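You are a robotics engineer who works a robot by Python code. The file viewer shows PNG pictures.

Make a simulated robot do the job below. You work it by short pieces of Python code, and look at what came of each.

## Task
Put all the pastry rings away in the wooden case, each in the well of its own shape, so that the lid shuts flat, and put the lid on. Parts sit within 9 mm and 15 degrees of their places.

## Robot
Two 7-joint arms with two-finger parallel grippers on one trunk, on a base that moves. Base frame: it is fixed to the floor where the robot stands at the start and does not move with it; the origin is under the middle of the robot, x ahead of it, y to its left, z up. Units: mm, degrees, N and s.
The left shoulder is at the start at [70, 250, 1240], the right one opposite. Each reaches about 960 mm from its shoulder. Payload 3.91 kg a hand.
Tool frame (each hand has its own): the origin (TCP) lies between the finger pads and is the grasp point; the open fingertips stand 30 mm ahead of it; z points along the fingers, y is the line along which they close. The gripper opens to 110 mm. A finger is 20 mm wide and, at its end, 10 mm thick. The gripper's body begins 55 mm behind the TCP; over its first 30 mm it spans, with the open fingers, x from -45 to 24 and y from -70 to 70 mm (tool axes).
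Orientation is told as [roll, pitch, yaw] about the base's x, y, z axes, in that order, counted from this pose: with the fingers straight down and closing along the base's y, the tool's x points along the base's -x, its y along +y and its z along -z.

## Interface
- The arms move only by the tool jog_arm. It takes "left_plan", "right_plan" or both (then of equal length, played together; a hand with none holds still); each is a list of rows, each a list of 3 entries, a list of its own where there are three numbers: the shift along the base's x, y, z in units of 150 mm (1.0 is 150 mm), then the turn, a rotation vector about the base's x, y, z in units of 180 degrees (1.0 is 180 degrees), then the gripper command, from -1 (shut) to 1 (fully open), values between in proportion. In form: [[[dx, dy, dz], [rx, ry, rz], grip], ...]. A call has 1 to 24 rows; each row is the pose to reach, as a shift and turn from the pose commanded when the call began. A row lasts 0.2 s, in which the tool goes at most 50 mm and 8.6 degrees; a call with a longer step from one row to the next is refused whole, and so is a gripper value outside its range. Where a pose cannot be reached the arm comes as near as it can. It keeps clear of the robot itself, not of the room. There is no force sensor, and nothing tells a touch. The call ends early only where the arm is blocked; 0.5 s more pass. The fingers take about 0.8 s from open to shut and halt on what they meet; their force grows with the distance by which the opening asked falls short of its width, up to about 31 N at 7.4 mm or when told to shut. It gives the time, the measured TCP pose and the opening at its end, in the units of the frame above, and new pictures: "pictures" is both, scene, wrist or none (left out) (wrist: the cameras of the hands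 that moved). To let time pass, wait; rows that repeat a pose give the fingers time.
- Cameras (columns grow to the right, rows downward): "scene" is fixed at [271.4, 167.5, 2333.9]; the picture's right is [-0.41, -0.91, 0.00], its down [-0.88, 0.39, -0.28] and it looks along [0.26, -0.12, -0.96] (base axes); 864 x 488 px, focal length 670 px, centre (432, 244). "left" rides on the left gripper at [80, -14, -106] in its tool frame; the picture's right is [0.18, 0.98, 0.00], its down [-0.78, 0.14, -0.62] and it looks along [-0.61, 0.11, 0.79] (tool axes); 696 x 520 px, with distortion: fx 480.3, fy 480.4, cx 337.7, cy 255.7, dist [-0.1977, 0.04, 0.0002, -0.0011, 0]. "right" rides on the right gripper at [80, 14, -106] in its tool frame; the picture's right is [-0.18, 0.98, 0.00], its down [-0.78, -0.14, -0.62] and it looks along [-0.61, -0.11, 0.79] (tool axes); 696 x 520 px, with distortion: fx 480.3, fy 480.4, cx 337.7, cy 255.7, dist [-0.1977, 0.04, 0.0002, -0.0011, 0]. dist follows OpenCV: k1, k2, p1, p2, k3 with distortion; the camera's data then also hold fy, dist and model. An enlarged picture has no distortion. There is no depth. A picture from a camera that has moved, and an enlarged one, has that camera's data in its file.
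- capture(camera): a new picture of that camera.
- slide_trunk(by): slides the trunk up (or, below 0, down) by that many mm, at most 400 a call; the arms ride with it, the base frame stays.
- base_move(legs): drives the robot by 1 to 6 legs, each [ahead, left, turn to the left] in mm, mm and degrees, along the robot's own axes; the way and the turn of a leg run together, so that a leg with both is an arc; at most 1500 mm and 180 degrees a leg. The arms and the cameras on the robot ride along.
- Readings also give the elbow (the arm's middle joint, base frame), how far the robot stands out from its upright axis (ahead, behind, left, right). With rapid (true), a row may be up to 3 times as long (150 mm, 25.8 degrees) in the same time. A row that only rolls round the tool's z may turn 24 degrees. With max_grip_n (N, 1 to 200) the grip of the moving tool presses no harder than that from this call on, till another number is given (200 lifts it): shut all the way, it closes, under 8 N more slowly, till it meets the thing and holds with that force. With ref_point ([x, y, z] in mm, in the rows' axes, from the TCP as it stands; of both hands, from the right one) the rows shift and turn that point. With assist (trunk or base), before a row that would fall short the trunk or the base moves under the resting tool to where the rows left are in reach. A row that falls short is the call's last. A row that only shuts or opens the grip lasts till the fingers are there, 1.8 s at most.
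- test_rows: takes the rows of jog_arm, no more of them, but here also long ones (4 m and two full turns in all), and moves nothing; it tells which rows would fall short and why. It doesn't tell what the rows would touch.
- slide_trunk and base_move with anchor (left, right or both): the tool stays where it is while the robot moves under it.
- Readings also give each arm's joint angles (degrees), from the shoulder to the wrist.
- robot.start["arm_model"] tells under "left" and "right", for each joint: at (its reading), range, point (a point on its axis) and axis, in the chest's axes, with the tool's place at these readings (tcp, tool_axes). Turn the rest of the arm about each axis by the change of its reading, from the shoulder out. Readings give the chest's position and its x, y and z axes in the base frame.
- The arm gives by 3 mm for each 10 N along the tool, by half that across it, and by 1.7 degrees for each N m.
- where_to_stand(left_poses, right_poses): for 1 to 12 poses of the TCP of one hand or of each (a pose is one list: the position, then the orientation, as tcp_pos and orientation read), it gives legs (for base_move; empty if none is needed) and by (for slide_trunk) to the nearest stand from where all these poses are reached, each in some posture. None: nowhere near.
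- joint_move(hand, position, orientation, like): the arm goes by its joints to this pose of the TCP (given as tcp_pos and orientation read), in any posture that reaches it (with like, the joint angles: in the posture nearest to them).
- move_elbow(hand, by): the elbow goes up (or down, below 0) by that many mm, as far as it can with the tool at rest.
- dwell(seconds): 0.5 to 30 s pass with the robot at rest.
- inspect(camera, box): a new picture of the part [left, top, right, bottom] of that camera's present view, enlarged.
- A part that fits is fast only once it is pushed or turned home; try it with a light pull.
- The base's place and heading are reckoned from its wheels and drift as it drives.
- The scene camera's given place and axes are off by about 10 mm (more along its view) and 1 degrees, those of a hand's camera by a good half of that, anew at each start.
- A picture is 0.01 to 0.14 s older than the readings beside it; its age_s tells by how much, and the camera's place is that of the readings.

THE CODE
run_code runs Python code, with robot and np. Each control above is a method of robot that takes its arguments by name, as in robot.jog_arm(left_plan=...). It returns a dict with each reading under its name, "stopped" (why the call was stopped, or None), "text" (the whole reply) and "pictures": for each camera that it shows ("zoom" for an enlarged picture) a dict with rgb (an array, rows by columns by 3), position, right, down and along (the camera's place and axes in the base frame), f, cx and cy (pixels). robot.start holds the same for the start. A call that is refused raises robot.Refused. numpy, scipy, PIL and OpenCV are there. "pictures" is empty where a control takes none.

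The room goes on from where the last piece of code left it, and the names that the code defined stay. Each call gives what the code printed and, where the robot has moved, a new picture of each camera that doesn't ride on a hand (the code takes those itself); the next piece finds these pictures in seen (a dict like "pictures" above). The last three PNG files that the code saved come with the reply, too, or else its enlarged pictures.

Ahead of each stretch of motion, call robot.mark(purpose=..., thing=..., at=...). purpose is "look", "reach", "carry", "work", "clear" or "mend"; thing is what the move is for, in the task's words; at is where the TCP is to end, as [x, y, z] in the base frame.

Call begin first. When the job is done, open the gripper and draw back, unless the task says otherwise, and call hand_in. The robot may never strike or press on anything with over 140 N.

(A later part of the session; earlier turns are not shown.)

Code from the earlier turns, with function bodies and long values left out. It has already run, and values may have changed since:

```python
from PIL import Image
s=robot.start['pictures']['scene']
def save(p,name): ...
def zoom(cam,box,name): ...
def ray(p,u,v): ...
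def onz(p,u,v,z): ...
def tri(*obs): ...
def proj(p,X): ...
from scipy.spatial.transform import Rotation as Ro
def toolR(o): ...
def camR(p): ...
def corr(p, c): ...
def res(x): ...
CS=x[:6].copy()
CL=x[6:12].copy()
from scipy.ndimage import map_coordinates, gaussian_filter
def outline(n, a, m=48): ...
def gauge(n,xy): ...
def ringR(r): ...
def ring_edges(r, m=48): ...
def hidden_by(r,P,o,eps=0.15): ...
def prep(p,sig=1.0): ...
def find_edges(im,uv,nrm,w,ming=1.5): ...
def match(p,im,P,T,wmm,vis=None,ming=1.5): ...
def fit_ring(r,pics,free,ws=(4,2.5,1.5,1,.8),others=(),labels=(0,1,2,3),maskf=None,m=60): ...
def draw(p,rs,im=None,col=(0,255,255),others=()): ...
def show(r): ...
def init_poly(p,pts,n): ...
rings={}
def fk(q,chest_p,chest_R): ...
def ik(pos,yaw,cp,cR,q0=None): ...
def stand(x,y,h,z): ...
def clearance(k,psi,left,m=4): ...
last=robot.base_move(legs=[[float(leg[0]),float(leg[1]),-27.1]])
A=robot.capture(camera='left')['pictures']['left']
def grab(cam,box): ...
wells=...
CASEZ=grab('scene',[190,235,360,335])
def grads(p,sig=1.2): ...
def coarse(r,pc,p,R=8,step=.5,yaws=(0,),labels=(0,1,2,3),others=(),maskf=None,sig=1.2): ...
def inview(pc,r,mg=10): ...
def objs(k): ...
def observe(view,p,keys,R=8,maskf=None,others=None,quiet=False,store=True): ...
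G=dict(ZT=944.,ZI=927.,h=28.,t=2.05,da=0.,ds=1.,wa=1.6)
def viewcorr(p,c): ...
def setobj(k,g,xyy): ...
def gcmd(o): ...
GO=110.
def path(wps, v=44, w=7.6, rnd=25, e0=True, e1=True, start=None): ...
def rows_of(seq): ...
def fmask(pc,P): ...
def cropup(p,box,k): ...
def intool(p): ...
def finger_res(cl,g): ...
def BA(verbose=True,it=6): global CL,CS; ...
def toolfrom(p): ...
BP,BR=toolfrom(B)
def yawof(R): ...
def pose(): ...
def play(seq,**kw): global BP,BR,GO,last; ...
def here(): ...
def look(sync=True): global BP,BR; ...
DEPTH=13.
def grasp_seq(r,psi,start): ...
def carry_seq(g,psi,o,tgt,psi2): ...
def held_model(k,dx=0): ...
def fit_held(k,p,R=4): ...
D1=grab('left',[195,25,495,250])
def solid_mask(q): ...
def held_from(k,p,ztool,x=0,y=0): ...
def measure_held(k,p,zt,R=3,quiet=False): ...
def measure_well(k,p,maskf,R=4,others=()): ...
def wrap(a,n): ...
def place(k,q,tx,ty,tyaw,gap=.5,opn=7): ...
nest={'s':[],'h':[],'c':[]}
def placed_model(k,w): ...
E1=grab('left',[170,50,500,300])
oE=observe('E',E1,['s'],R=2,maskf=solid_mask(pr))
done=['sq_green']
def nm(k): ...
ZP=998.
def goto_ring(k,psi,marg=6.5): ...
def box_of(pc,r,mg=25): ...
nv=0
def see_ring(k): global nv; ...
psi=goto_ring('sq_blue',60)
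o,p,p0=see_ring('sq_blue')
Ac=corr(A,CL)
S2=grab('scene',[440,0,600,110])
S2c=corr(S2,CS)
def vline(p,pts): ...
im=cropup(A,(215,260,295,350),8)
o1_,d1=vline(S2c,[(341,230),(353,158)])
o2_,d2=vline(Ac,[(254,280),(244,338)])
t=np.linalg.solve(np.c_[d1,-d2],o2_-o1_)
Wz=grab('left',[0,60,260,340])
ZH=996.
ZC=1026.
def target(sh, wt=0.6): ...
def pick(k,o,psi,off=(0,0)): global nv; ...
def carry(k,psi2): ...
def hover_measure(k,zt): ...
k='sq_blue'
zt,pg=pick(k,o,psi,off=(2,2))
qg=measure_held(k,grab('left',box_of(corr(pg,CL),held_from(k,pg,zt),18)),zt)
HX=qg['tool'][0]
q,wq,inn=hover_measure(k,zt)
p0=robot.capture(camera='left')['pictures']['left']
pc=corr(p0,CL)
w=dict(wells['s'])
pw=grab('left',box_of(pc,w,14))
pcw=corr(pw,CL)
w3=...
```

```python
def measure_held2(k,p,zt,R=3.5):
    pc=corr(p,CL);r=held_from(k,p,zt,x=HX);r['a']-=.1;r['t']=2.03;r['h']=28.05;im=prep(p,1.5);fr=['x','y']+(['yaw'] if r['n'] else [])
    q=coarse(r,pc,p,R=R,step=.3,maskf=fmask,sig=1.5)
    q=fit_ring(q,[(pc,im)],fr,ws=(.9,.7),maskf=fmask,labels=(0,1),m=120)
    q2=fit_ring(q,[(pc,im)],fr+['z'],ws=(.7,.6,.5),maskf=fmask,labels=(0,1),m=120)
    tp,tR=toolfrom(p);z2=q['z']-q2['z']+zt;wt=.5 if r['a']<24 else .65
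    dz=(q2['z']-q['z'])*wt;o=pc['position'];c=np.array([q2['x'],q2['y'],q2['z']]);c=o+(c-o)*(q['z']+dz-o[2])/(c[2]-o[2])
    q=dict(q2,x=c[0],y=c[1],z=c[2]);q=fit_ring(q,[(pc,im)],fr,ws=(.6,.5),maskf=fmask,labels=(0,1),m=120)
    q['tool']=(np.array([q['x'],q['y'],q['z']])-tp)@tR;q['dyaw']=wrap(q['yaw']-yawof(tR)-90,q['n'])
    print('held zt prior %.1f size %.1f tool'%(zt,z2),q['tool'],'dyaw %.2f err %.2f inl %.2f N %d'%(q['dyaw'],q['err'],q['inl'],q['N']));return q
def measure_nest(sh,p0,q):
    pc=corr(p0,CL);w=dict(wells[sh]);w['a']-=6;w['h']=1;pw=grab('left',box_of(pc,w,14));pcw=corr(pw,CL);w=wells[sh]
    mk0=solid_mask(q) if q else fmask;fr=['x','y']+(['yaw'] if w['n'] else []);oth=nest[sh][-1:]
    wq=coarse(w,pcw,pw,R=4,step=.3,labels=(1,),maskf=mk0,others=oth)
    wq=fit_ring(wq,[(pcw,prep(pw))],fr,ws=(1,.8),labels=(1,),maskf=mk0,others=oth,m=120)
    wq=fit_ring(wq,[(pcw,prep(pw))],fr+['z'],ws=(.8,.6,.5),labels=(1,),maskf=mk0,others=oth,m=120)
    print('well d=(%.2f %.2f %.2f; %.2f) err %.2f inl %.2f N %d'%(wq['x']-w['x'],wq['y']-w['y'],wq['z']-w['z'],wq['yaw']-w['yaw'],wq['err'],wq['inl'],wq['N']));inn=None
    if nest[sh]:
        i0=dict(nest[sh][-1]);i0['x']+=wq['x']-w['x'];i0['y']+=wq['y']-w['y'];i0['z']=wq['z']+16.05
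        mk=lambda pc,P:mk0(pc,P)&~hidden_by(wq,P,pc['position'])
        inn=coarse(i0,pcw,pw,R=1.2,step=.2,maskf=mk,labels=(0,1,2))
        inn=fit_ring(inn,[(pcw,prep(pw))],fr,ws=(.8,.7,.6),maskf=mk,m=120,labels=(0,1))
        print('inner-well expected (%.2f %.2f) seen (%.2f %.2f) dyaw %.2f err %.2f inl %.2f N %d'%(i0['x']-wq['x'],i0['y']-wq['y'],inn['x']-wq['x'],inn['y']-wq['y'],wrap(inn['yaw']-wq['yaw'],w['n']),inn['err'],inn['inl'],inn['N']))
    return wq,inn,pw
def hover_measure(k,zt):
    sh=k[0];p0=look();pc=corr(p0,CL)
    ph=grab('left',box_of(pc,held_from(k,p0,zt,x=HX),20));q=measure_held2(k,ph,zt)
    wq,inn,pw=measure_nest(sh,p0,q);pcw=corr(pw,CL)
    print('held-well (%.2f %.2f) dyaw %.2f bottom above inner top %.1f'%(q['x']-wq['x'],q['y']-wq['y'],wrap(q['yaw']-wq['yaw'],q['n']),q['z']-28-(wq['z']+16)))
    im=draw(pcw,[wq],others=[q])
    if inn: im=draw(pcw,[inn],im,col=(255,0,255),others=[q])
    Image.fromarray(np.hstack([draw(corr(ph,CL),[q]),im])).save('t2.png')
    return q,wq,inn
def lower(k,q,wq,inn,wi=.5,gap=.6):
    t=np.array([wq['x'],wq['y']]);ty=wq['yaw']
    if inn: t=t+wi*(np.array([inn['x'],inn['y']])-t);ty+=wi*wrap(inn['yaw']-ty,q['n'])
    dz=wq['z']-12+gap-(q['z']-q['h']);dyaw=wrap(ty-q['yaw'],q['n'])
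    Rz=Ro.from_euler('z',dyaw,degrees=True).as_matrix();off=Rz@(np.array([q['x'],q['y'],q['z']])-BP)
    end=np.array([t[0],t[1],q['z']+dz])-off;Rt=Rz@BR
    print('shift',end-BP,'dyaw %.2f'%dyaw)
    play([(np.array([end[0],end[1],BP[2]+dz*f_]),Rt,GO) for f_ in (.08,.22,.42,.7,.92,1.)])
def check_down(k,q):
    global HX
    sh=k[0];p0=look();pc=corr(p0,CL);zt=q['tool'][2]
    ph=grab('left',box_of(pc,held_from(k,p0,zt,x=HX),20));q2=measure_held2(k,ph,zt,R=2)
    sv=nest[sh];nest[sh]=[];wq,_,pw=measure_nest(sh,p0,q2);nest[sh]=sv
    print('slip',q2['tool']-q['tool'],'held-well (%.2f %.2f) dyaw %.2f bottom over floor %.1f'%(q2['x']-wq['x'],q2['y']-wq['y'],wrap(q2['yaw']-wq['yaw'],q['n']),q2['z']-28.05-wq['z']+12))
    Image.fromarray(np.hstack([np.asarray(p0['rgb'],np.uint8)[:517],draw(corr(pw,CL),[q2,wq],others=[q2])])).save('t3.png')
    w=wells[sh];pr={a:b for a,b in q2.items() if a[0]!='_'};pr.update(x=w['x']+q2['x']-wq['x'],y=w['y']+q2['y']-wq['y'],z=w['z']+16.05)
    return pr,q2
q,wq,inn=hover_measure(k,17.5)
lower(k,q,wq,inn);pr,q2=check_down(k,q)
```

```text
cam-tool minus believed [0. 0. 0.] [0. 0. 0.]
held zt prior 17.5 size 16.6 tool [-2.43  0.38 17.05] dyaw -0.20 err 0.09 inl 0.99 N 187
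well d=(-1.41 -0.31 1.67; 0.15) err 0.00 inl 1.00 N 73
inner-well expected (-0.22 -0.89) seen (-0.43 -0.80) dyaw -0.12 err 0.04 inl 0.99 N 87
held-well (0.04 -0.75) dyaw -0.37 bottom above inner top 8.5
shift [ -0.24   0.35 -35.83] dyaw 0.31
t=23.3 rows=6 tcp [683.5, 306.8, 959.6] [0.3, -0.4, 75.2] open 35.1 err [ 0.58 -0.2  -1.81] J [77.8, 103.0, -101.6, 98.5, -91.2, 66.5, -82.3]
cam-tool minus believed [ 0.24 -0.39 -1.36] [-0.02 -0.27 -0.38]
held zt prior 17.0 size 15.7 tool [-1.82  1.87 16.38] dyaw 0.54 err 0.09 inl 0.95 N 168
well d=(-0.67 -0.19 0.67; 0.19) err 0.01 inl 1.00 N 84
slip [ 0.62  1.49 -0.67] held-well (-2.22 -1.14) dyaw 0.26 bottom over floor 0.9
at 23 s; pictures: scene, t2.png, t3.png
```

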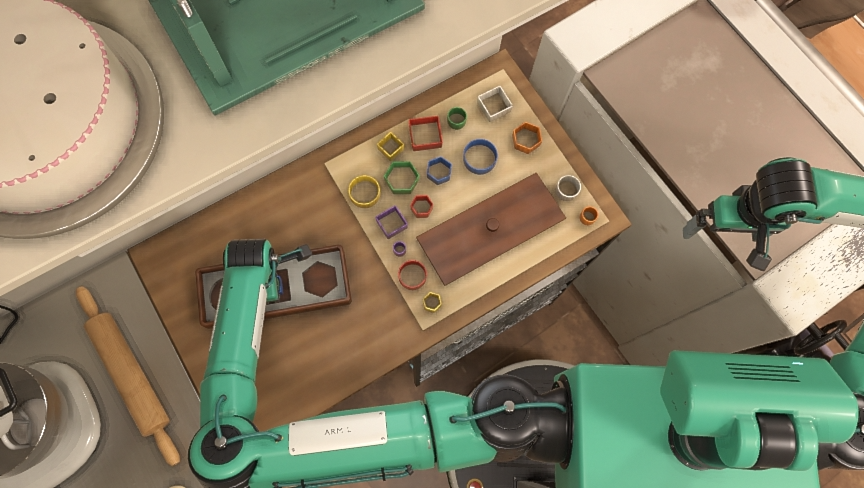

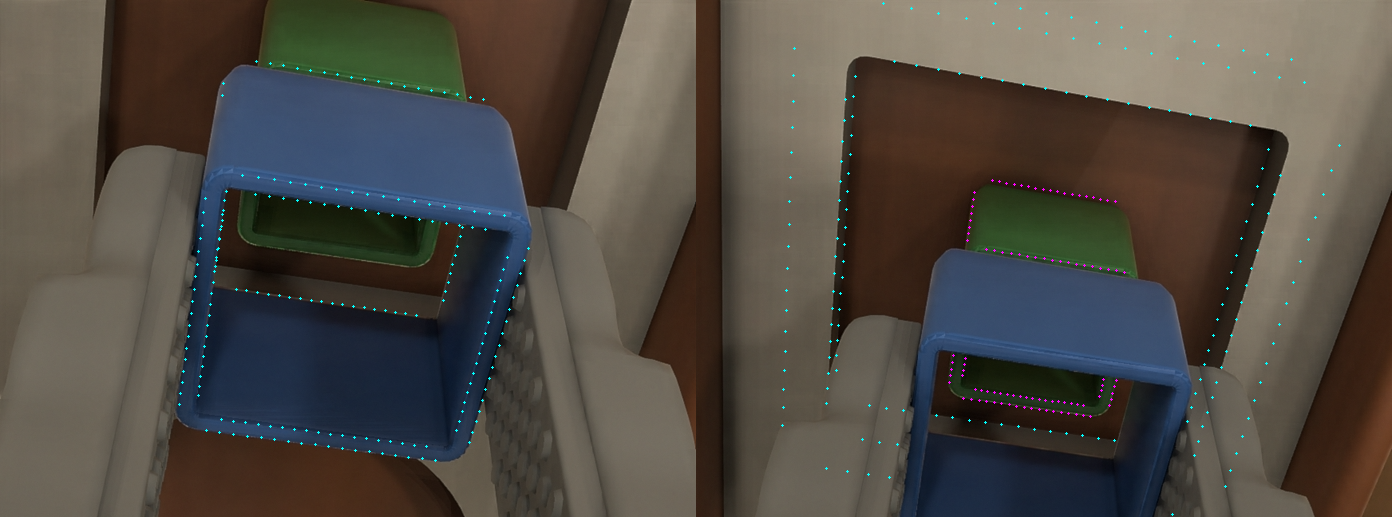

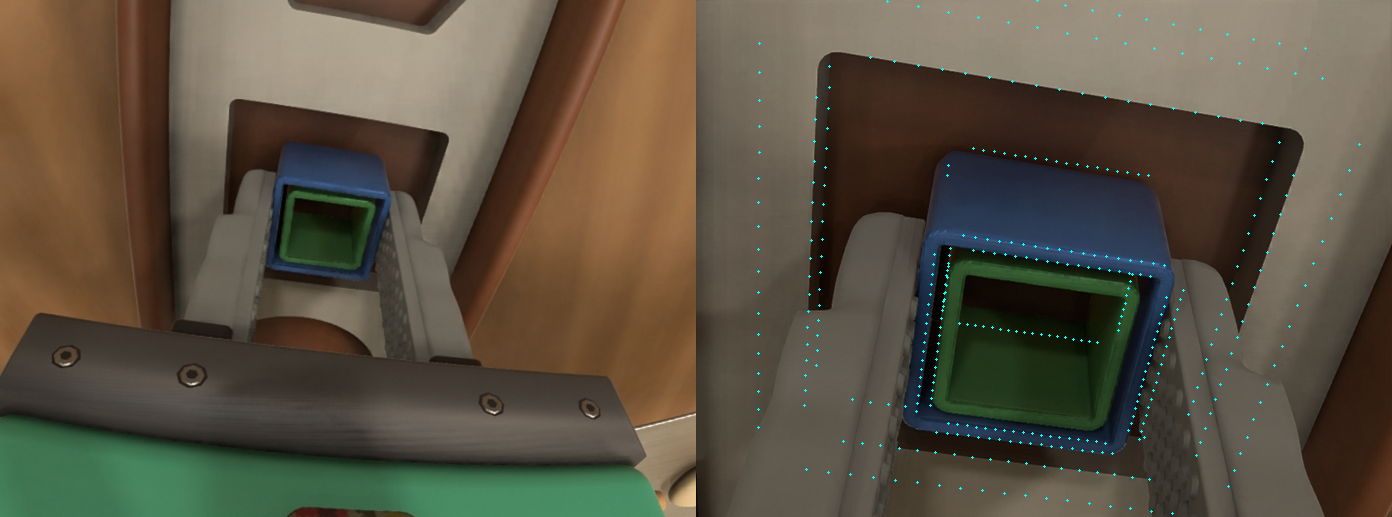

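```python
def score(q,pc,p,labels,maskf,sig=1.5):
    Gxx,Gxy,Gyy=grads(p,sig);H,W=Gxx.shape;P,T,Lb=ring_edges(q,72);vis=~hidden_by(q,P,pc['position'])&np.isin(Lb,labels)&maskf(pc,P)
    return P[vis],T[vis]
def line_search(r,pc,p,dirv,R,labels=(0,1,2,3)):
    Gxx,Gxy,Gyy=grads(p,1.5);H,W=Gxx.shape;P,T=score(r,pc,p,labels,fmask)
    uv=proj(pc,P);t=proj(pc,P+.1*T)-uv;t/=np.linalg.norm(t,axis=1)[:,None];nx,ny=t[:,1],-t[:,0];S=[];ds=np.arange(-R,R+.01,.1)
    for d in ds:
        U=proj(pc,P+d*dirv);i=np.clip(U[:,1].astype(int),0,H-1);j=np.clip(U[:,0].astype(int),0,W-1)
        S.append(np.minimum(np.sqrt(np.abs(Gxx[i,j]*nx*nx+2*Gxy[i,j]*nx*ny+Gyy[i,j]*ny*ny)),10).sum())
    d=ds[np.argmax(gaussian_filter(np.array(S),2))];return dict(r,x=r['x']+d*dirv[0],y=r['y']+d*dirv[1])
def measure_held2(k,p,zt,R=3.5,size=True):
    pc=corr(p,CL);r=held_from(k,p,zt,x=HX,y=.35);r['a']-=.1;r['t']=2.03;r['h']=28.05;im=prep(p,1.5);fr=['x','y']+(['yaw'] if r['n'] else [])
    tp,tR=toolfrom(p);q=line_search(r,pc,p,tR[:,0],R) if R else r
    q=fit_ring(q,[(pc,im)],fr,ws=(.8,.6) if R else (.5,.5),maskf=fmask,labels=(0,1),m=120);z2=zt
    if size:
        q2=fit_ring(q,[(pc,im)],fr+['z'],ws=(.7,.6,.5),maskf=fmask,labels=(0,1),m=120)
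        z2=q['z']-q2['z']+zt;wt=.5 if r['a']<24 else .6
        dz=np.clip(q2['z']-q['z'],-2,2)*wt;o=pc['position'];c=np.array([q2['x'],q2['y'],q2['z']]);c=o+(c-o)*(q['z']+dz-o[2])/(c[2]-o[2])
        q=dict(q2,x=c[0],y=c[1],z=c[2]);q=fit_ring(q,[(pc,im)],fr,ws=(.6,.5),maskf=fmask,labels=(0,1),m=120)
    q['tool']=(np.array([q['x'],q['y'],q['z']])-tp)@tR;q['dyaw']=wrap(q['yaw']-yawof(tR)-90,q['n'])
    print('held zt prior %.1f size %.1f tool'%(zt,z2),q['tool'],'dyaw %.2f err %.2f inl %.2f N %d'%(q['dyaw'],q['err'],q['inl'],q['N']));return q
def check_down(k,q):
    global HX
    sh=k[0];p0=look();pc=corr(p0,CL);zt=q['tool'][2];HX=q['tool'][0]
    ph=grab('left',box_of(pc,held_from(k,p0,zt,x=HX),20));q2=measure_held2(k,ph,zt,R=0,size=False)
    sv=nest[sh];nest[sh]=[];wq,_,pw=measure_nest(sh,p0,q2);nest[sh]=sv
    print('slip',q2['tool']-q['tool'],'held-well (%.2f %.2f) dyaw %.2f bottom over floor %.1f'%(q2['x']-wq['x'],q2['y']-wq['y'],wrap(q2['yaw']-wq['yaw'],q['n']),q2['z']-28.05-wq['z']+12))
    Image.fromarray(np.hstack([np.asarray(p0['rgb'],np.uint8)[:517],draw(corr(pw,CL),[q2,wq],others=[q2])])).save('t3.png')
    w=wells[sh];pr={a:b for a,b in q2.items() if a[0]!='_'};pr.update(x=w['x']+q2['x']-wq['x'],y=w['y']+q2['y']-wq['y'],z=w['z']+16.05)
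    return pr,q2
pr,q2=check_down(k,q)
def release_and_goto(k,pr,knext,psi,opn=7,marg=6.5):
    r=rings[knext];nest[k[0]].append(pr);done.append(k)
    if r['n']: psi=psi+wrap(r['yaw']+90-psi,r['n'])
    o=2*r['a']+2*marg;y0=yawof(BR);o0=2*rings[k]['a']+opn
    robot.mark(purpose='clear',thing=nm(k),at=[float(BP[0]),float(BP[1]),1020.])
    play([(BP,BR,o0)])
    robot.mark(purpose='reach',thing=nm(knext),at=[r['x'],r['y'],G['ZT']+17])
    up=BP+[0,0,14]
    seq=[(up,y0,o0)]+path([([BP[0],BP[1],1020],y0,o0,32),([r['x'],r['y'],1020],psi,o),([r['x'],r['y'],ZP],psi,o,26)],start=(up,y0,o0),rnd=24,v=46,e0=False)
    t=robot.test_rows(left_plan=rows_of(seq[:24]))['text']
    if 'every row' not in t: print(t);raise RuntimeError('reach')
    play(seq);return psi
def look_ring(k):
    o,p,p0=see_ring(k);Image.fromarray(np.hstack([np.asarray(p0['rgb'],np.uint8)[:517],draw(corr(p,CL),[o])])).save('t1.png');return o
if abs(pr['x']-wells['s']['x'])<1.5 and abs(pr['y']-wells['s']['y'])<1.5:
    psi=release_and_goto(k,pr,'sq_yellow',20);k='sq_yellow';o=look_ring(k)
```

```text
cam-tool minus believed [0. 0. 0.] [0. 0. 0.]
held zt prior 17.0 size 17.0 tool [-2.36  0.31 17.05] dyaw -0.26 err 0.11 inl 0.99 N 187
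well d=(-0.67 -0.19 0.67; 0.19) err 0.01 inl 1.00 N 84
slip [ 0.07 -0.07 -0.  ] held-well (-0.58 -1.00) dyaw -0.54 bottom over floor 0.2
t=23.9 rows=1 tcp [683.6, 306.7, 959.1] [0.4, -0.3, 75.6] open 43.3 err [ 0.44  0.09 -0.94] J [77.7, 102.9, -101.6, 98.4, -91.0, 66.5, -82.0]
t=27.0 rows=13 tcp [873.9, -45.9, 997.1] [0.1, 0.2, 20.3] open 55.9 err [-0.59  1.57 -0.9 ] J [82.4, 55.0, -93.0, 74.0, -91.7, 80.0, -113.5]
cam-tool minus believed [-1.1   1.22 -1.21] [0.15 0.34 0.37]
V2 sq_yellow d=(-0.36 0.72 0.24) x=874.13 y=-46.75 z=943.33 yaw=20.24 a=21.93 t=2.14 h=28.23 err=0.07 inl=0.96 N=165.00
at 27 s; pictures: scene, t3.png, t1.png
```

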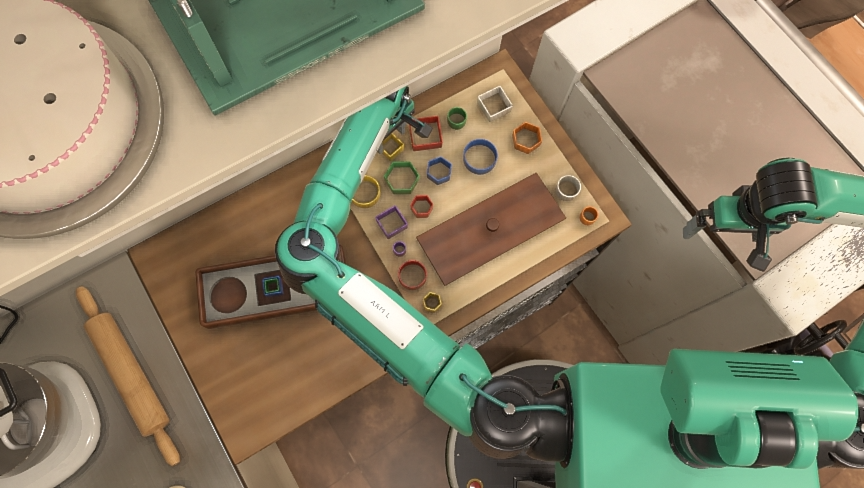

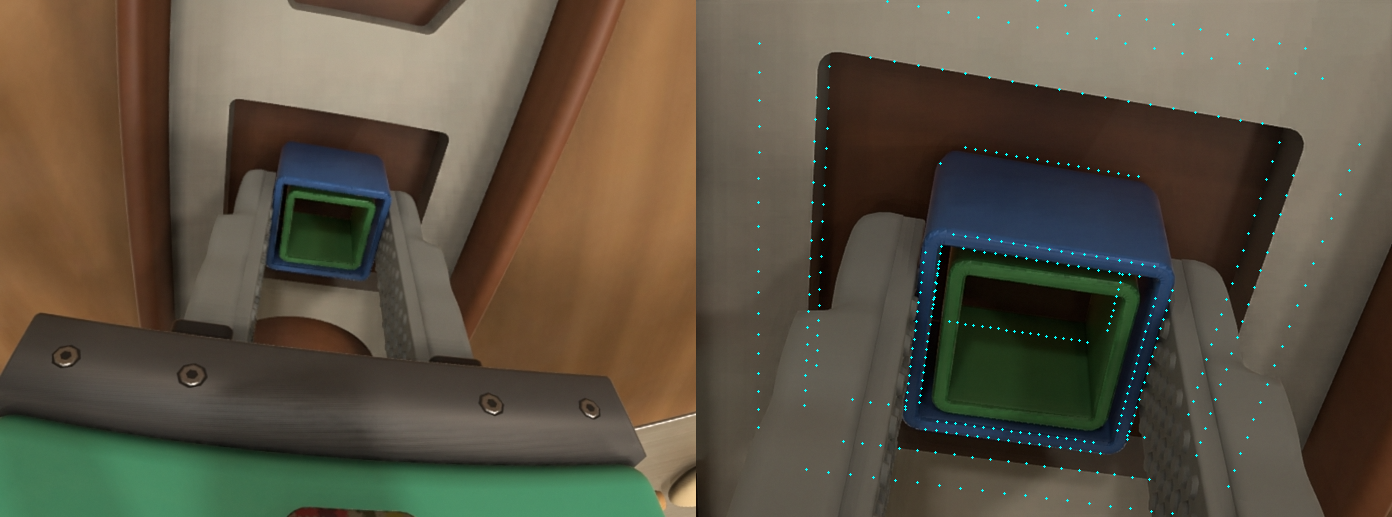

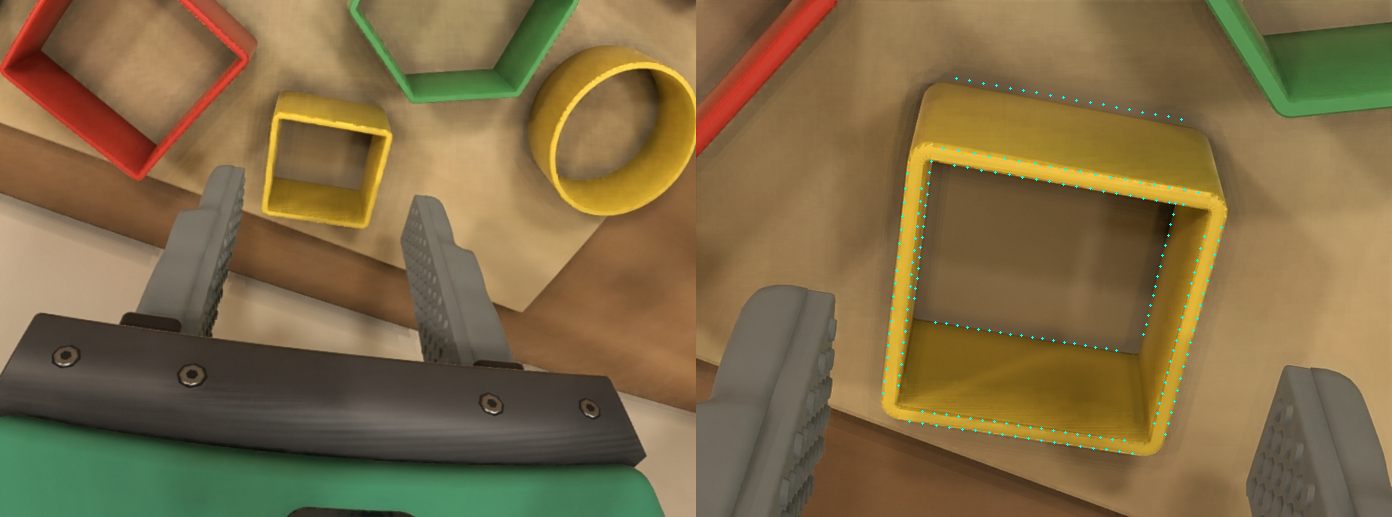

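```python
def scene_nest(sh,save_='t4.png',allr=False):
    w=wells[sh];u,v=proj(corr(s,CS),[w['x'],w['y'],w['z']+8])[0];p=grab('scene',[u-60,v-34,u+60,v+34]);pc=corr(p,CS);fr=['x','y']+(['yaw'] if w['n'] else [])
    wq=fit_ring(w,[(pc,prep(p))],fr,ws=(1,.8),labels=(1,),others=nest[sh][-1:],m=120);out=[]
    print('scene well d=(%.2f %.2f) err %.2f inl %.2f'%(wq['x']-w['x'],wq['y']-w['y'],wq['err'],wq['inl']))
    for r in (nest[sh] if allr else nest[sh][-2:]):
        r2=fit_ring(dict(r,x=r['x']+wq['x']-w['x'],y=r['y']+wq['y']-w['y']),[(pc,prep(p))],fr,ws=(.9,.8,.7),labels=(0,1),m=120);out.append(r2)
        print(' a=%.0f hand says (%.2f %.2f) scene says (%.2f %.2f) dyaw %.2f err %.2f inl %.2f'%(r['a'],r['x']-w['x'],r['y']-w['y'],r2['x']-wq['x'],r2['y']-wq['y'],wrap(r2['yaw']-wq['yaw'],w['n']),r2['err'],r2['inl']))
    if save_: Image.fromarray(np.hstack([np.asarray(p['rgb'],np.uint8)[:,230:634],draw(pc,out+[wq],others=out)[:,230:634]])).save(save_)
    return out
_=scene_nest('s')
def fetch(k,o,psi,psi2,off=(0,0)):
    global HX
    zt,pg=pick(k,o,psi,off);zt=(zt+17)/2;HX=-off[0]
    qg=measure_held2(k,grab('left',box_of(corr(pg,CL),held_from(k,pg,zt,x=HX),20)),zt,size=False);HX=qg['tool'][0]
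    carry(k,psi2);return hover_measure(k,zt)
q,wq,inn=fetch(k,o,psi,75)
```

```text
scene well d=(-0.02 -0.03) err 0.03 inl 0.93
 a=14 hand says (-0.22 -0.89) scene says (-0.29 -0.92) dyaw 0.28 err 0.09 inl 1.00
 a=18 hand says (-0.58 -1.00) scene says (-0.45 -1.28) dyaw 0.02 err 0.10 inl 0.99
t=28.9 rows=5 tcp [875.4, -46.6, 961.8] [-0.2, 0.0, 20.5] open 43.2 err [1.27 0.15 1.47] J [79.3, 53.9, -93.3, 72.1, -92.4, 76.4, -114.0]
cam-tool minus believed [ 1.67 -0.95  3.57] [-0.21  0.04  0.06]
held zt prior 18.8 size 18.8 tool [-0.88  0.29 18.78] dyaw 0.61 err 0.16 inl 0.96 N 198
t=32.0 rows=13 tcp [684.0, 310.2, 993.4] [0.4, -0.7, 75.1] open 43.2 err [-0.46  0.79 -2.6 ] J [78.5, 104.9, -97.1, 99.8, -90.8, 71.7, -83.0]
cam-tool minus believed [-0.9   0.2  -2.84] [ 0.54  0.12 -0.25]
held zt prior 18.8 size 16.8 tool [-0.26  0.21 17.79] dyaw 0.49 err 0.15 inl 0.98 N 195
well d=(-0.57 -0.40 0.26; 0.04) err 0.00 inl 1.00 N 68
inner-well expected (-0.58 -1.00) seen (-0.71 -1.22) dyaw -0.27 err 0.06 inl 0.91 N 123
held-well (-0.73 0.22) dyaw 0.20 bottom above inner top 5.1
at 32 s; pictures: scene, t4.png, t2.png
```

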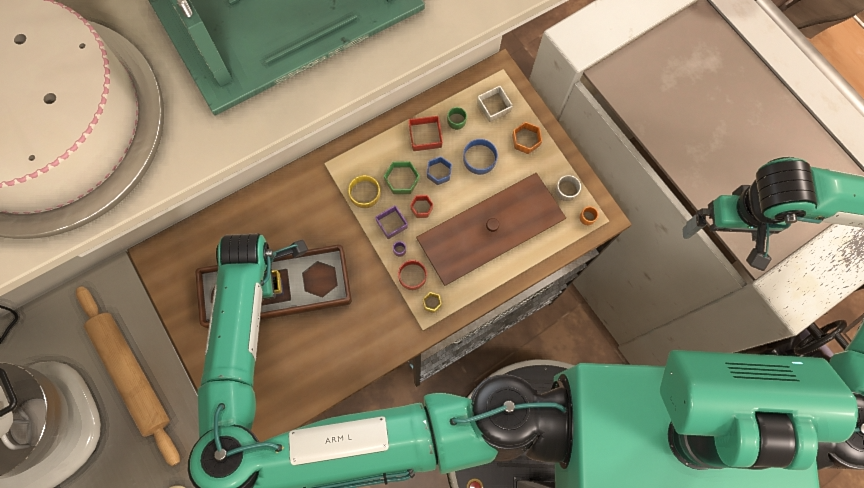

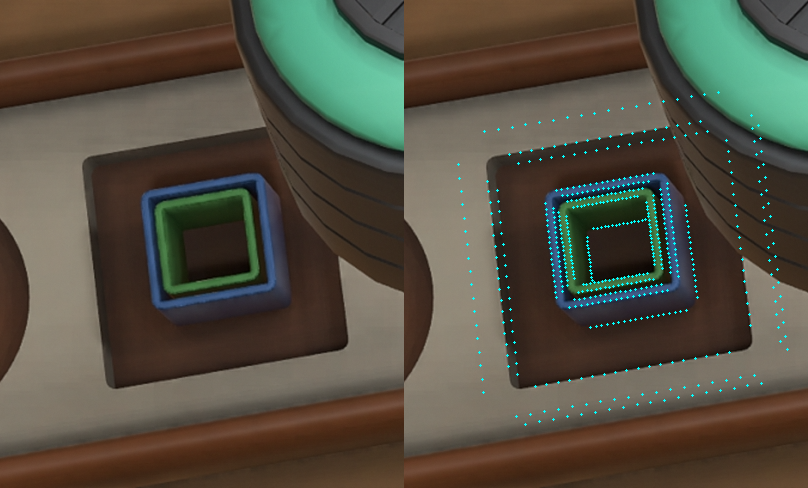

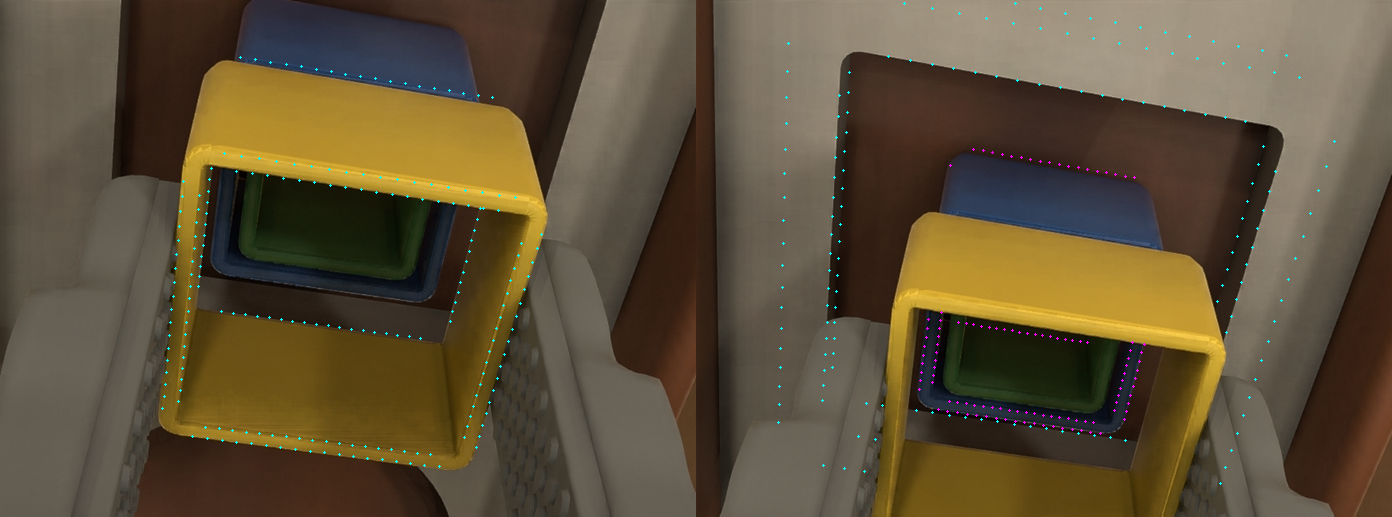

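```python
lower(k,q,wq,inn)
ADJ=(np.eye(3),np.zeros(3))
def adj(p):
    p=dict(p);Ra,ta=ADJ;p['position']=Ra@p['position']+ta
    for a in ('right','down','along'): p[a]=Ra@p[a]
    return p
def grab(cam,box):
    p=robot.inspect(camera=cam,box=[int(b) for b in box])['pictures']['zoom'];return adj(p) if cam=='left' else p
def look(al=(.4,.4,.3),ar=.6):
    global BP,BR,ADJ
    p=robot.capture(camera='left')['pictures']['left'];tp,tR=toolfrom(p);rv=Ro.from_matrix(tR@BR.T).as_rotvec()
    print('cam-tool minus believed',tp-BP,np.degrees(rv))
    BP=BP+np.array(al)*((tp+np.array(last['left_tcp_pos']))/2-BP);BR=Ro.from_rotvec(rv*ar).as_matrix()@BR
    Ra=BR@tR.T;ADJ=(Ra,BP-Ra@tp);return adj(p)
def check_down(k,q):
    global HX,BP
    sh=k[0];p0=look();pc=corr(p0,CL);zt=q['tool'][2];HX=q['tool'][0]
    ph=grab('left',box_of(pc,held_from(k,p0,zt,x=HX),20));q2=measure_held2(k,ph,zt,R=0,size=False)
    sv=nest[sh];nest[sh]=[];wq,_,pw=measure_nest(sh,p0,q2);nest[sh]=sv
    print('slip',q2['tool']-q['tool'],'held-well (%.2f %.2f) dyaw %.2f bottom over floor %.1f'%(q2['x']-wq['x'],q2['y']-wq['y'],wrap(q2['yaw']-wq['yaw'],q['n']),q2['z']-28.05-wq['z']+12))
    Image.fromarray(np.hstack([np.asarray(p0['rgb'],np.uint8)[:517],draw(corr(pw,CL),[q2,wq],others=[q2])])).save('t3.png')
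    w=wells[sh];pr={a:b for a,b in q2.items() if a[0]!='_'};pr.update(x=w['x']+q2['x']-wq['x'],y=w['y']+q2['y']-wq['y'],z=w['z']+16.05)
    d=np.array([wq[a]-w[a] for a in 'xyz'])
    pr['ok']=bool(q2['inl']>.88 and np.abs(q2['tool']-q['tool']).max()<.5 and np.hypot(pr['x']-w['x'],pr['y']-w['y'])<2 and abs(q2['z']-28.05-wq['z']+12)<2.5 and np.abs(d).max()<4)
    if pr['ok']: BP=BP-d
    return pr,q2
pr,q2=check_down(k,q);print(pr['ok'])
if pr['ok']:
    psi=release_and_goto(k,pr,'sq_purple',7);k='sq_purple';o=look_ring(k)
```

```text
shift [  0.37  -0.84 -32.42] dyaw -0.33
t=33.6 rows=6 tcp [684.7, 308.3, 962.4] [-0.1, -0.4, 74.5] open 43.2 err [ 0.77 -0.47  1.66] J [76.3, 103.2, -100.2, 98.4, -90.9, 66.1, -83.2]
cam-tool minus believed [ 1.3  -1.03  0.74] [-0.22 -0.24 -0.18]
held zt prior 17.8 size 17.8 tool [-0.23  0.1  17.79] dyaw 0.55 err 0.13 inl 0.98 N 191
well d=(-0.75 -0.13 0.53; 0.11) err 0.00 inl 1.00 N 57
slip [ 0.03 -0.12 -0.  ] held-well (0.39 -1.28) dyaw -0.24 bottom over floor 0.7
True
t=34.1 rows=1 tcp [684.5, 308.4, 962.6] [0.0, -0.5, 74.9] open 51.0 err [-0.6  -0.2   2.03] J [76.2, 103.2, -100.1, 98.4, -90.7, 66.2, -83.0]
t=37.2 rows=13 tcp [708.2, 25.1, 998.3] [-0.2, -0.1, 7.4] open 64.0 err [-1.7  1.5  0.3] J [80.9, 77.8, -94.7, 110.6, -96.9, 77.6, -111.9]
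cam-tool minus believed [-0.47  0.69  1.05] [-0.08 -0.06  0.18]
V3 sq_purple d=(1.01 0.05 0.10) x=710.91 y=23.65 z=943.33 yaw=7.35 a=25.91 t=2.14 h=28.23 err=0.06 inl=0.98 N=178.00
at 37 s; pictures: scene, t3.png, t1.png
```

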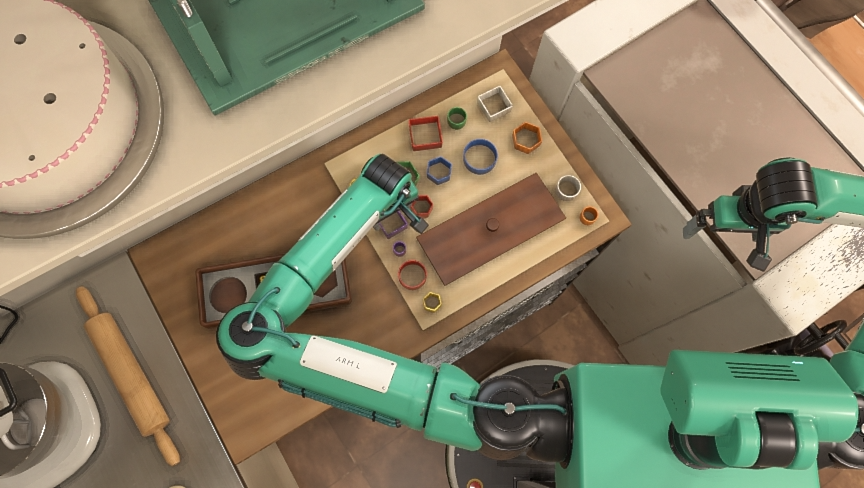

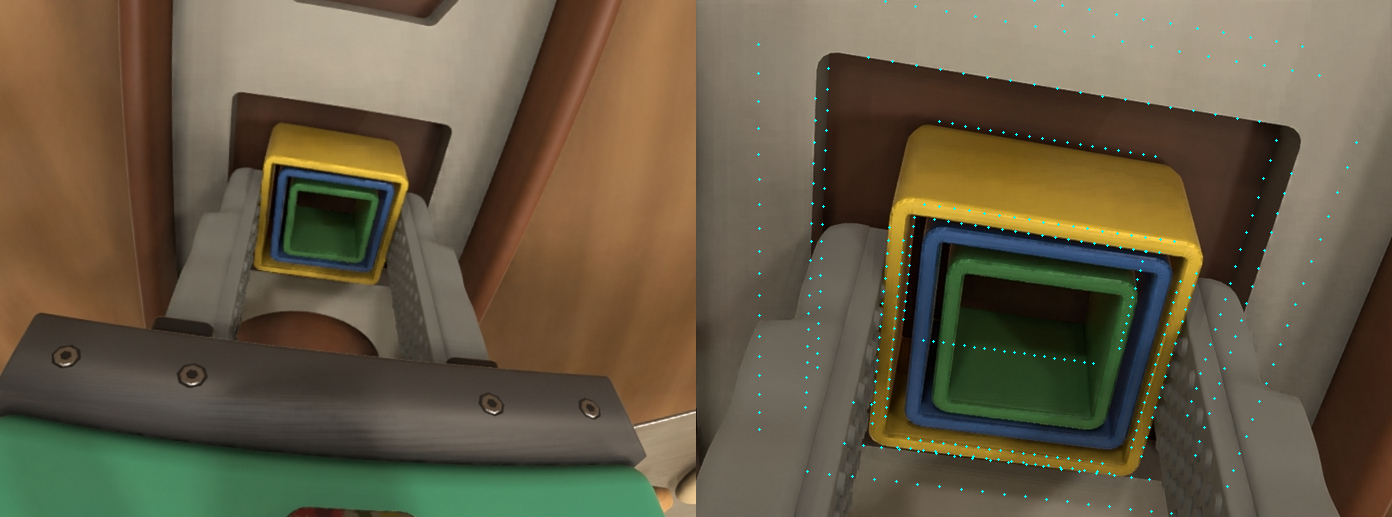

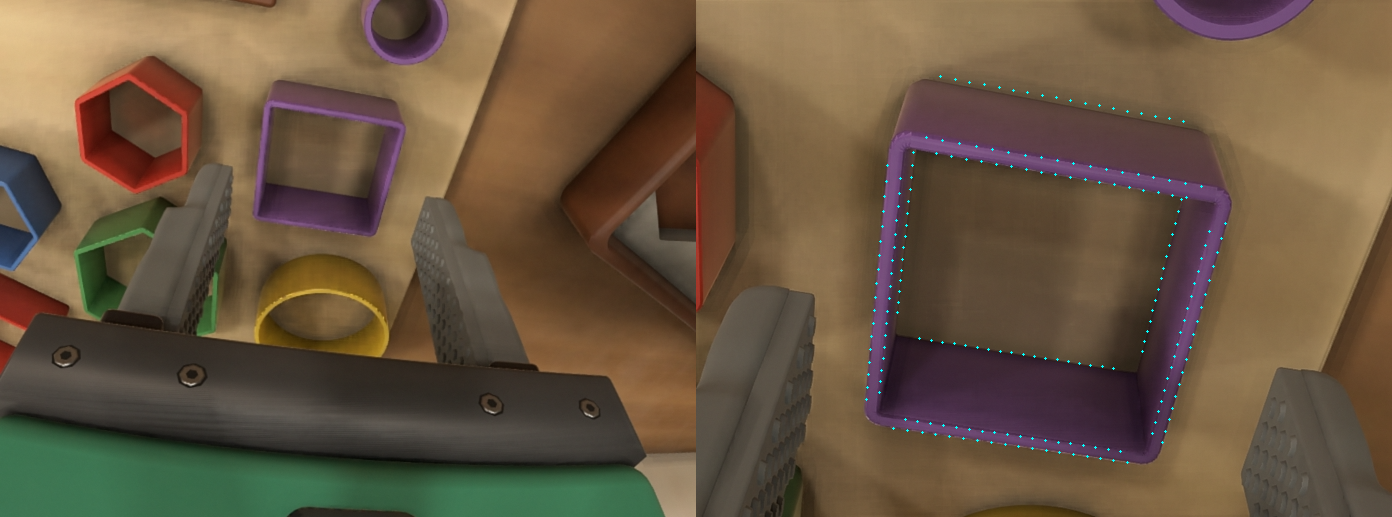

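```python
BIAS=np.array([0.,.65]);ERR=[]
def lower(k,q,wq,inn,wi=.5,gap=.6):
    global AIM
    t=np.array([wq['x'],wq['y']]);ty=wq['yaw']
    if inn: t=t+wi*(np.array([inn['x'],inn['y']])-t);ty+=wi*wrap(inn['yaw']-ty,q['n'])
    AIM=t-[wq['x'],wq['y']]
    dz=wq['z']-12+gap-(q['z']-q['h']);dyaw=wrap(ty-q['yaw'],q['n'])
    Rz=Ro.from_euler('z',dyaw,degrees=True).as_matrix();off=Rz@(np.array([q['x'],q['y'],q['z']])-BP)
    end=np.array([t[0],t[1],q['z']+dz])-off;Rt=Rz@BR
    print('shift',end-BP,'dyaw %.2f'%dyaw,'aim',AIM)
    play([(np.array([*(end[:2]+BIAS*min(1,.4+f_)),BP[2]+dz*f_]),Rt,GO) for f_ in (.07,.2,.4,.7,.92,1.)])
def sane(k,q,wq,inn):
    ok=q['inl']>.85 and abs(q['tool'][1]-.3)<.6 and wq['inl']>.8 and wq['N']>25 and abs(wq['z']-G['ZI'])<3 and np.hypot(q['x']-wq['x'],q['y']-wq['y'])<4 and q['z']-28-wq['z']-16>3
    if inn:
        e=nest[k[0]][-1];w=wells[k[0]];ok=ok and inn['N']>30 and np.hypot(inn['x']-wq['x']-e['x']+w['x'],inn['y']-wq['y']-e['y']+w['y'])<.9
    return ok
def finish(k,q,wq,inn,knext,psi,**kw):
    if not sane(k,q,wq,inn): raise RuntimeError('check the hover fit')
    lower(k,q,wq,inn);pr,q2=check_down(k,q);w=wells[k[0]]
    e=np.array([pr['x']-w['x'],pr['y']-w['y']])-AIM;ERR.append((k,e+0,BIAS+0));print('landing error',e)
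    if not pr['ok']: raise RuntimeError('check the landing')
    psi=release_and_goto(k,pr,knext,psi,**kw);return knext,psi,look_ring(knext)
q,wq,inn=fetch(k,o,psi,75)
k,psi,o=finish(k,q,wq,inn,'sq_white',93)
```

```text
t=39.0 rows=5 tcp [709.5, 23.9, 961.0] [-0.2, 0.0, 7.5] open 51.2 err [-1.41  0.25  0.67] J [77.1, 76.2, -96.0, 108.5, -99.0, 73.3, -111.8]
cam-tool minus believed [-1.1  -0.88  1.09] [-0.13  0.31  0.14]
held zt prior 17.1 size 17.1 tool [-0.54  0.4  17.13] dyaw 0.22 err 0.22 inl 0.92 N 198
t=41.9 rows=13 tcp [686.0, 311.7, 995.7] [0.1, -0.2, 75.3] open 51.2 err [ 1.45  1.96 -0.3 ] J [79.2, 105.0, -97.3, 99.4, -90.4, 72.1, -83.4]
cam-tool minus believed [1.01 0.39 0.38] [-0.    0.15 -0.08]
held zt prior 17.1 size 15.5 tool [ 0.09  0.06 16.16] dyaw -0.06 err 0.11 inl 0.99 N 203
well d=(-1.01 -0.50 0.19; 0.13) err 0.02 inl 1.00 N 91
inner-well expected (0.39 -1.28) seen (0.09 -1.20) dyaw -0.55 err 0.09 inl 0.99 N 162
held-well (1.25 0.38) dyaw -0.23 bottom above inner top 9.6
shift [ -1.21  -0.98 -36.97] dyaw -0.05 aim [ 0.05 -0.6 ]
t=43.4 rows=6 tcp [683.4, 310.9, 959.4] [0.0, -0.2, 75.2] open 51.2 err [-0.43  1.02  0.36] J [78.9, 103.2, -102.6, 98.0, -91.0, 66.5, -83.0]
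cam-tool minus believed [0.37 0.05 0.  ] [ 0.11  0.04 -0.06]
held zt prior 16.2 size 16.2 tool [ 0.1   0.17 16.16] dyaw -0.21 err 0.11 inl 0.98 N 198
well d=(-0.55 -0.04 0.65; 0.09) err 0.00 inl 1.00 N 52
slip [ 0.02  0.11 -0.  ] held-well (-0.54 -0.16) dyaw -0.43 bottom over floor 0.2
landing error [-0.59  0.44]
t=44.0 rows=1 tcp [683.5, 310.7, 959.1] [0.1, -0.1, 75.2] open 59.2 err [-0.87  0.56  0.65] J [78.9, 103.1, -102.6, 98.0, -90.9, 66.5, -83.0]
t=49.1 rows=18 tcp [872.2, -308.6, 998.5] [0.1, 0.1, 93.4] open 73.1 err [-1.23  0.45  0.5 ] J [82.8, 22.1, -91.3, 49.2, -92.6, 82.3, -32.3]
cam-tool minus believed [0.24 0.18 1.75] [-0.1  -0.01 -0.05]
V4 sq_white d=(0.71 2.28 0.17) x=874.13 y=-306.77 z=943.33 yaw=3.64 a=29.86 t=2.14 h=28.23 err=0.08 inl=0.93 N=180.00
at 49 s; pictures: scene, t2.png, t3.png, t1.png
```

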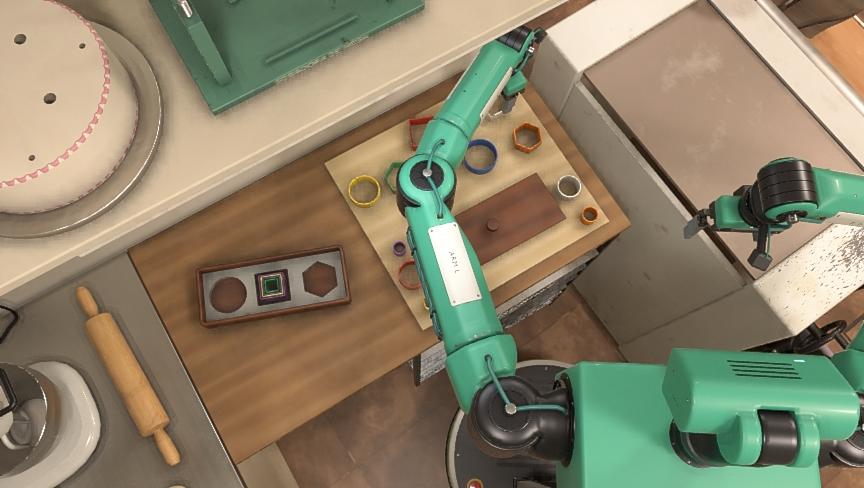

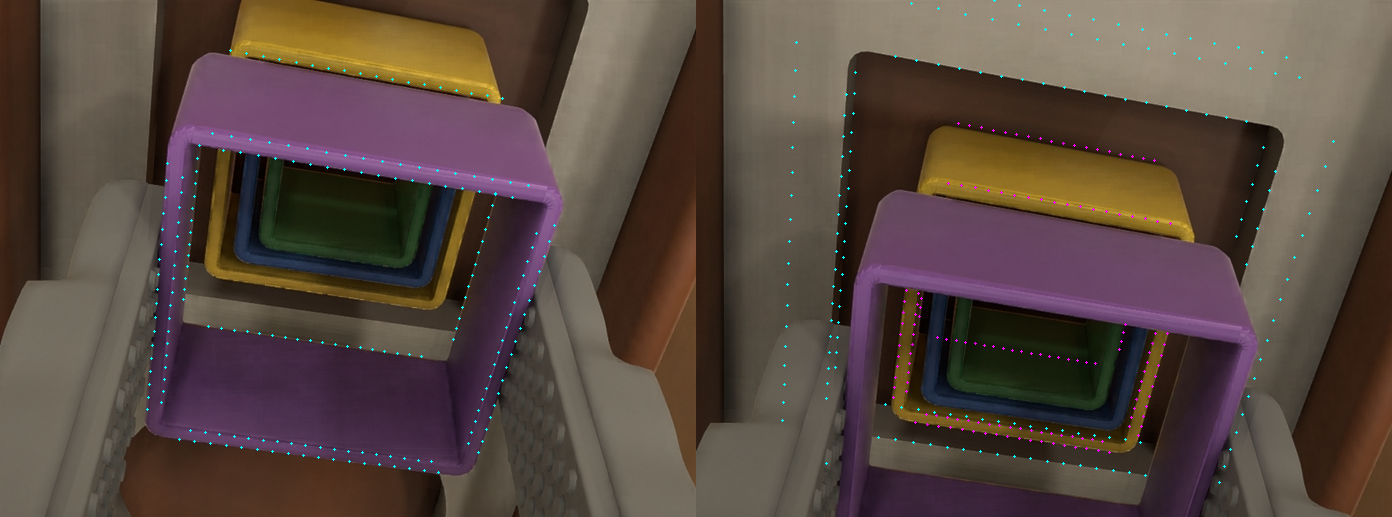

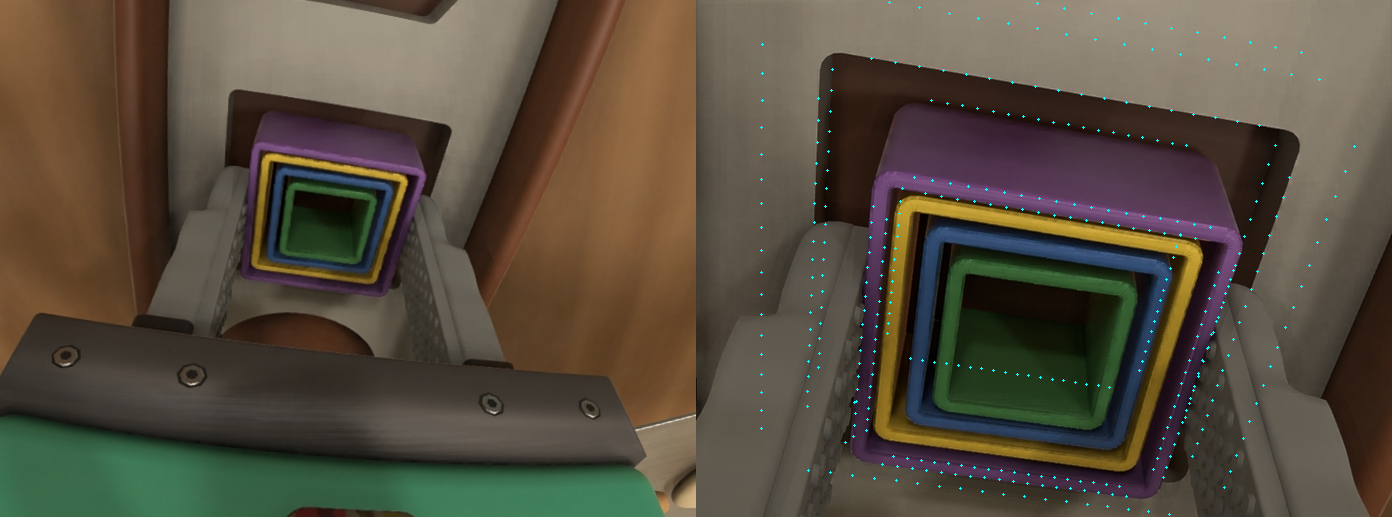

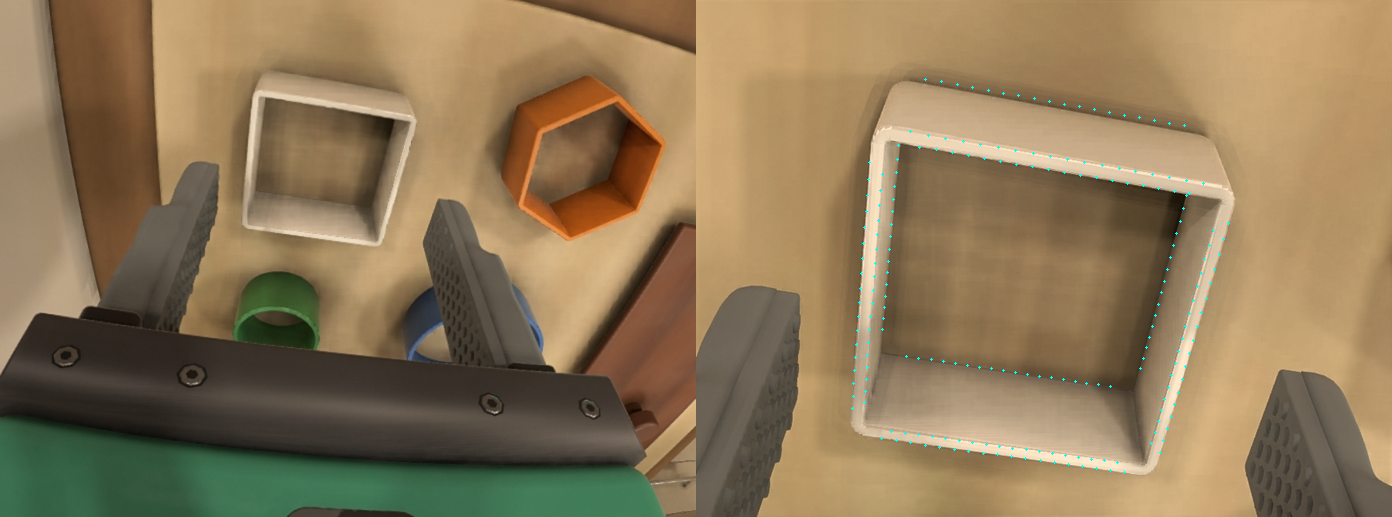

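```python
_=scene_nest('s',allr=True,save_=None)
ax=np.array([np.cos(np.radians(wells['s']['yaw'])),np.sin(np.radians(wells['s']['yaw']))]);ay=np.array([-ax[1],ax[0]]);c0=np.array([wells['s']['x'],wells['s']['y']])
for u,v in [(79,190),(745,78),(777,306),(98,422)]:
    P=onz(corr(CASEZ,CS),u,v,G['ZI'])[:2]-c0;print('inner corner',P@ax,P@ay)
for kk in 'hc': P=np.array([wells[kk]['x'],wells[kk]['y']])-c0;print(kk,P@ax,P@ay)
BIAS=np.array([0.,.45])
q,wq,inn=fetch(k,o,psi,75)
k,psi,o=finish(k,q,wq,inn,'sq_red',74)
```

```text
scene well d=(-0.03 -0.06) err 0.03 inl 1.00
 a=14 hand says (-0.22 -0.89) scene says (-0.32 -0.88) dyaw 0.29 err 0.07 inl 0.99
 a=18 hand says (-0.58 -1.00) scene says (-0.48 -1.28) dyaw 0.01 err 0.12 inl 0.98
 a=22 hand says (0.39 -1.28) scene says (0.09 -1.30) dyaw -0.35 err 0.09 inl 0.99
 a=26 hand says (-0.54 -0.16) scene says (-0.52 -0.53) dyaw -0.40 err 0.09 inl 0.98
inner corner 142.3731858485354 -54.6206988778417
inner corner -149.1211061992187 -54.45718275539228
inner corner -148.20750508082585 49.356377716664724
inner corner 143.1863581075007 48.50486743188776
h -100.08022877744074 0.01604504379466576
c 94.1059039186097 -0.018721385274805158
t=50.9 rows=5 tcp [872.9, -304.9, 961.5] [0.1, 0.0, 93.9] open 59.0 err [-1.23  1.87  1.17] J [80.0, 21.2, -91.7, 46.8, -93.2, 79.5, -33.1]
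cam-tool minus believed [-0.51  0.72  0.54] [-0.12  0.11  0.23]
held zt prior 17.1 size 17.1 tool [ 0.45  0.09 17.13] dyaw -0.09 err 0.09 inl 0.99 N 208
t=55.7 rows=19 tcp [683.6, 311.2, 996.8] [0.0, -0.3, 75.7] open 59.0 err [-1.2  0.5  0.8] J [79.9, 105.3, -97.6, 100.0, -90.7, 72.4, -82.8]
cam-tool minus believed [-0.88 -0.54  1.11] [ 0.21 -0.05  0.22]
held zt prior 17.1 size 16.6 tool [ 0.55 -0.04 16.8 ] dyaw -0.44 err 0.10 inl 0.93 N 201
well d=(0.19 0.53 0.32; -0.05) err 0.00 inl 1.00 N 48
inner-well expected (-0.54 -0.16) seen (-0.63 -0.78) dyaw -0.16 err 0.08 inl 0.97 N 152
held-well (-0.58 -0.61) dyaw -0.26 bottom above inner top 9.1
shift [  0.26   0.21 -36.47] dyaw 0.17 aim [-0.31 -0.39]
t=57.2 rows=6 tcp [684.7, 310.5, 959.8] [0.0, -0.3, 75.7] open 59.0 err [ 0.05 -0.85 -0.02] J [77.4, 103.2, -101.1, 98.2, -90.8, 66.4, -82.4]
cam-tool minus believed [ 0.98 -1.94 -0.43] [ 0.   -0.    0.02]
held zt prior 16.8 size 16.8 tool [ 0.66  0.   16.8 ] dyaw -0.28 err 0.11 inl 0.92 N 208
well d=(-0.23 1.53 0.69; 0.16) err 0.00 inl 1.00 N 45
slip [ 0.11  0.04 -0.  ] held-well (0.24 -1.60) dyaw -0.12 bottom over floor 0.2
landing error [ 0.56 -1.21]
t=57.8 rows=1 tcp [684.7, 310.5, 959.5] [0.1, -0.2, 75.7] open 66.9 err [-0.38  1.24  0.44] J [77.4, 103.1, -101.1, 98.1, -90.8, 66.4, -82.5]
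t=61.1 rows=14 tcp [871.3, -131.5, 999.0] [-0.2, -0.1, 73.8] open 80.3 err [-0.12  1.02  1.  ] J [82.9, 45.9, -93.1, 70.8, -92.3, 80.3, -54.0]
cam-tool minus believed [0.78 1.04 1.22] [-0.   -0.17 -0.06]
V5 sq_red d=(0.22 0.97 -0.05) x=871.64 y=-131.54 z=943.33 yaw=-16.21 a=33.85 t=2.14 h=28.23 err=0.09 inl=0.98 N=182.00
at 61 s; pictures: scene, t2.png, t3.png, t1.png
```

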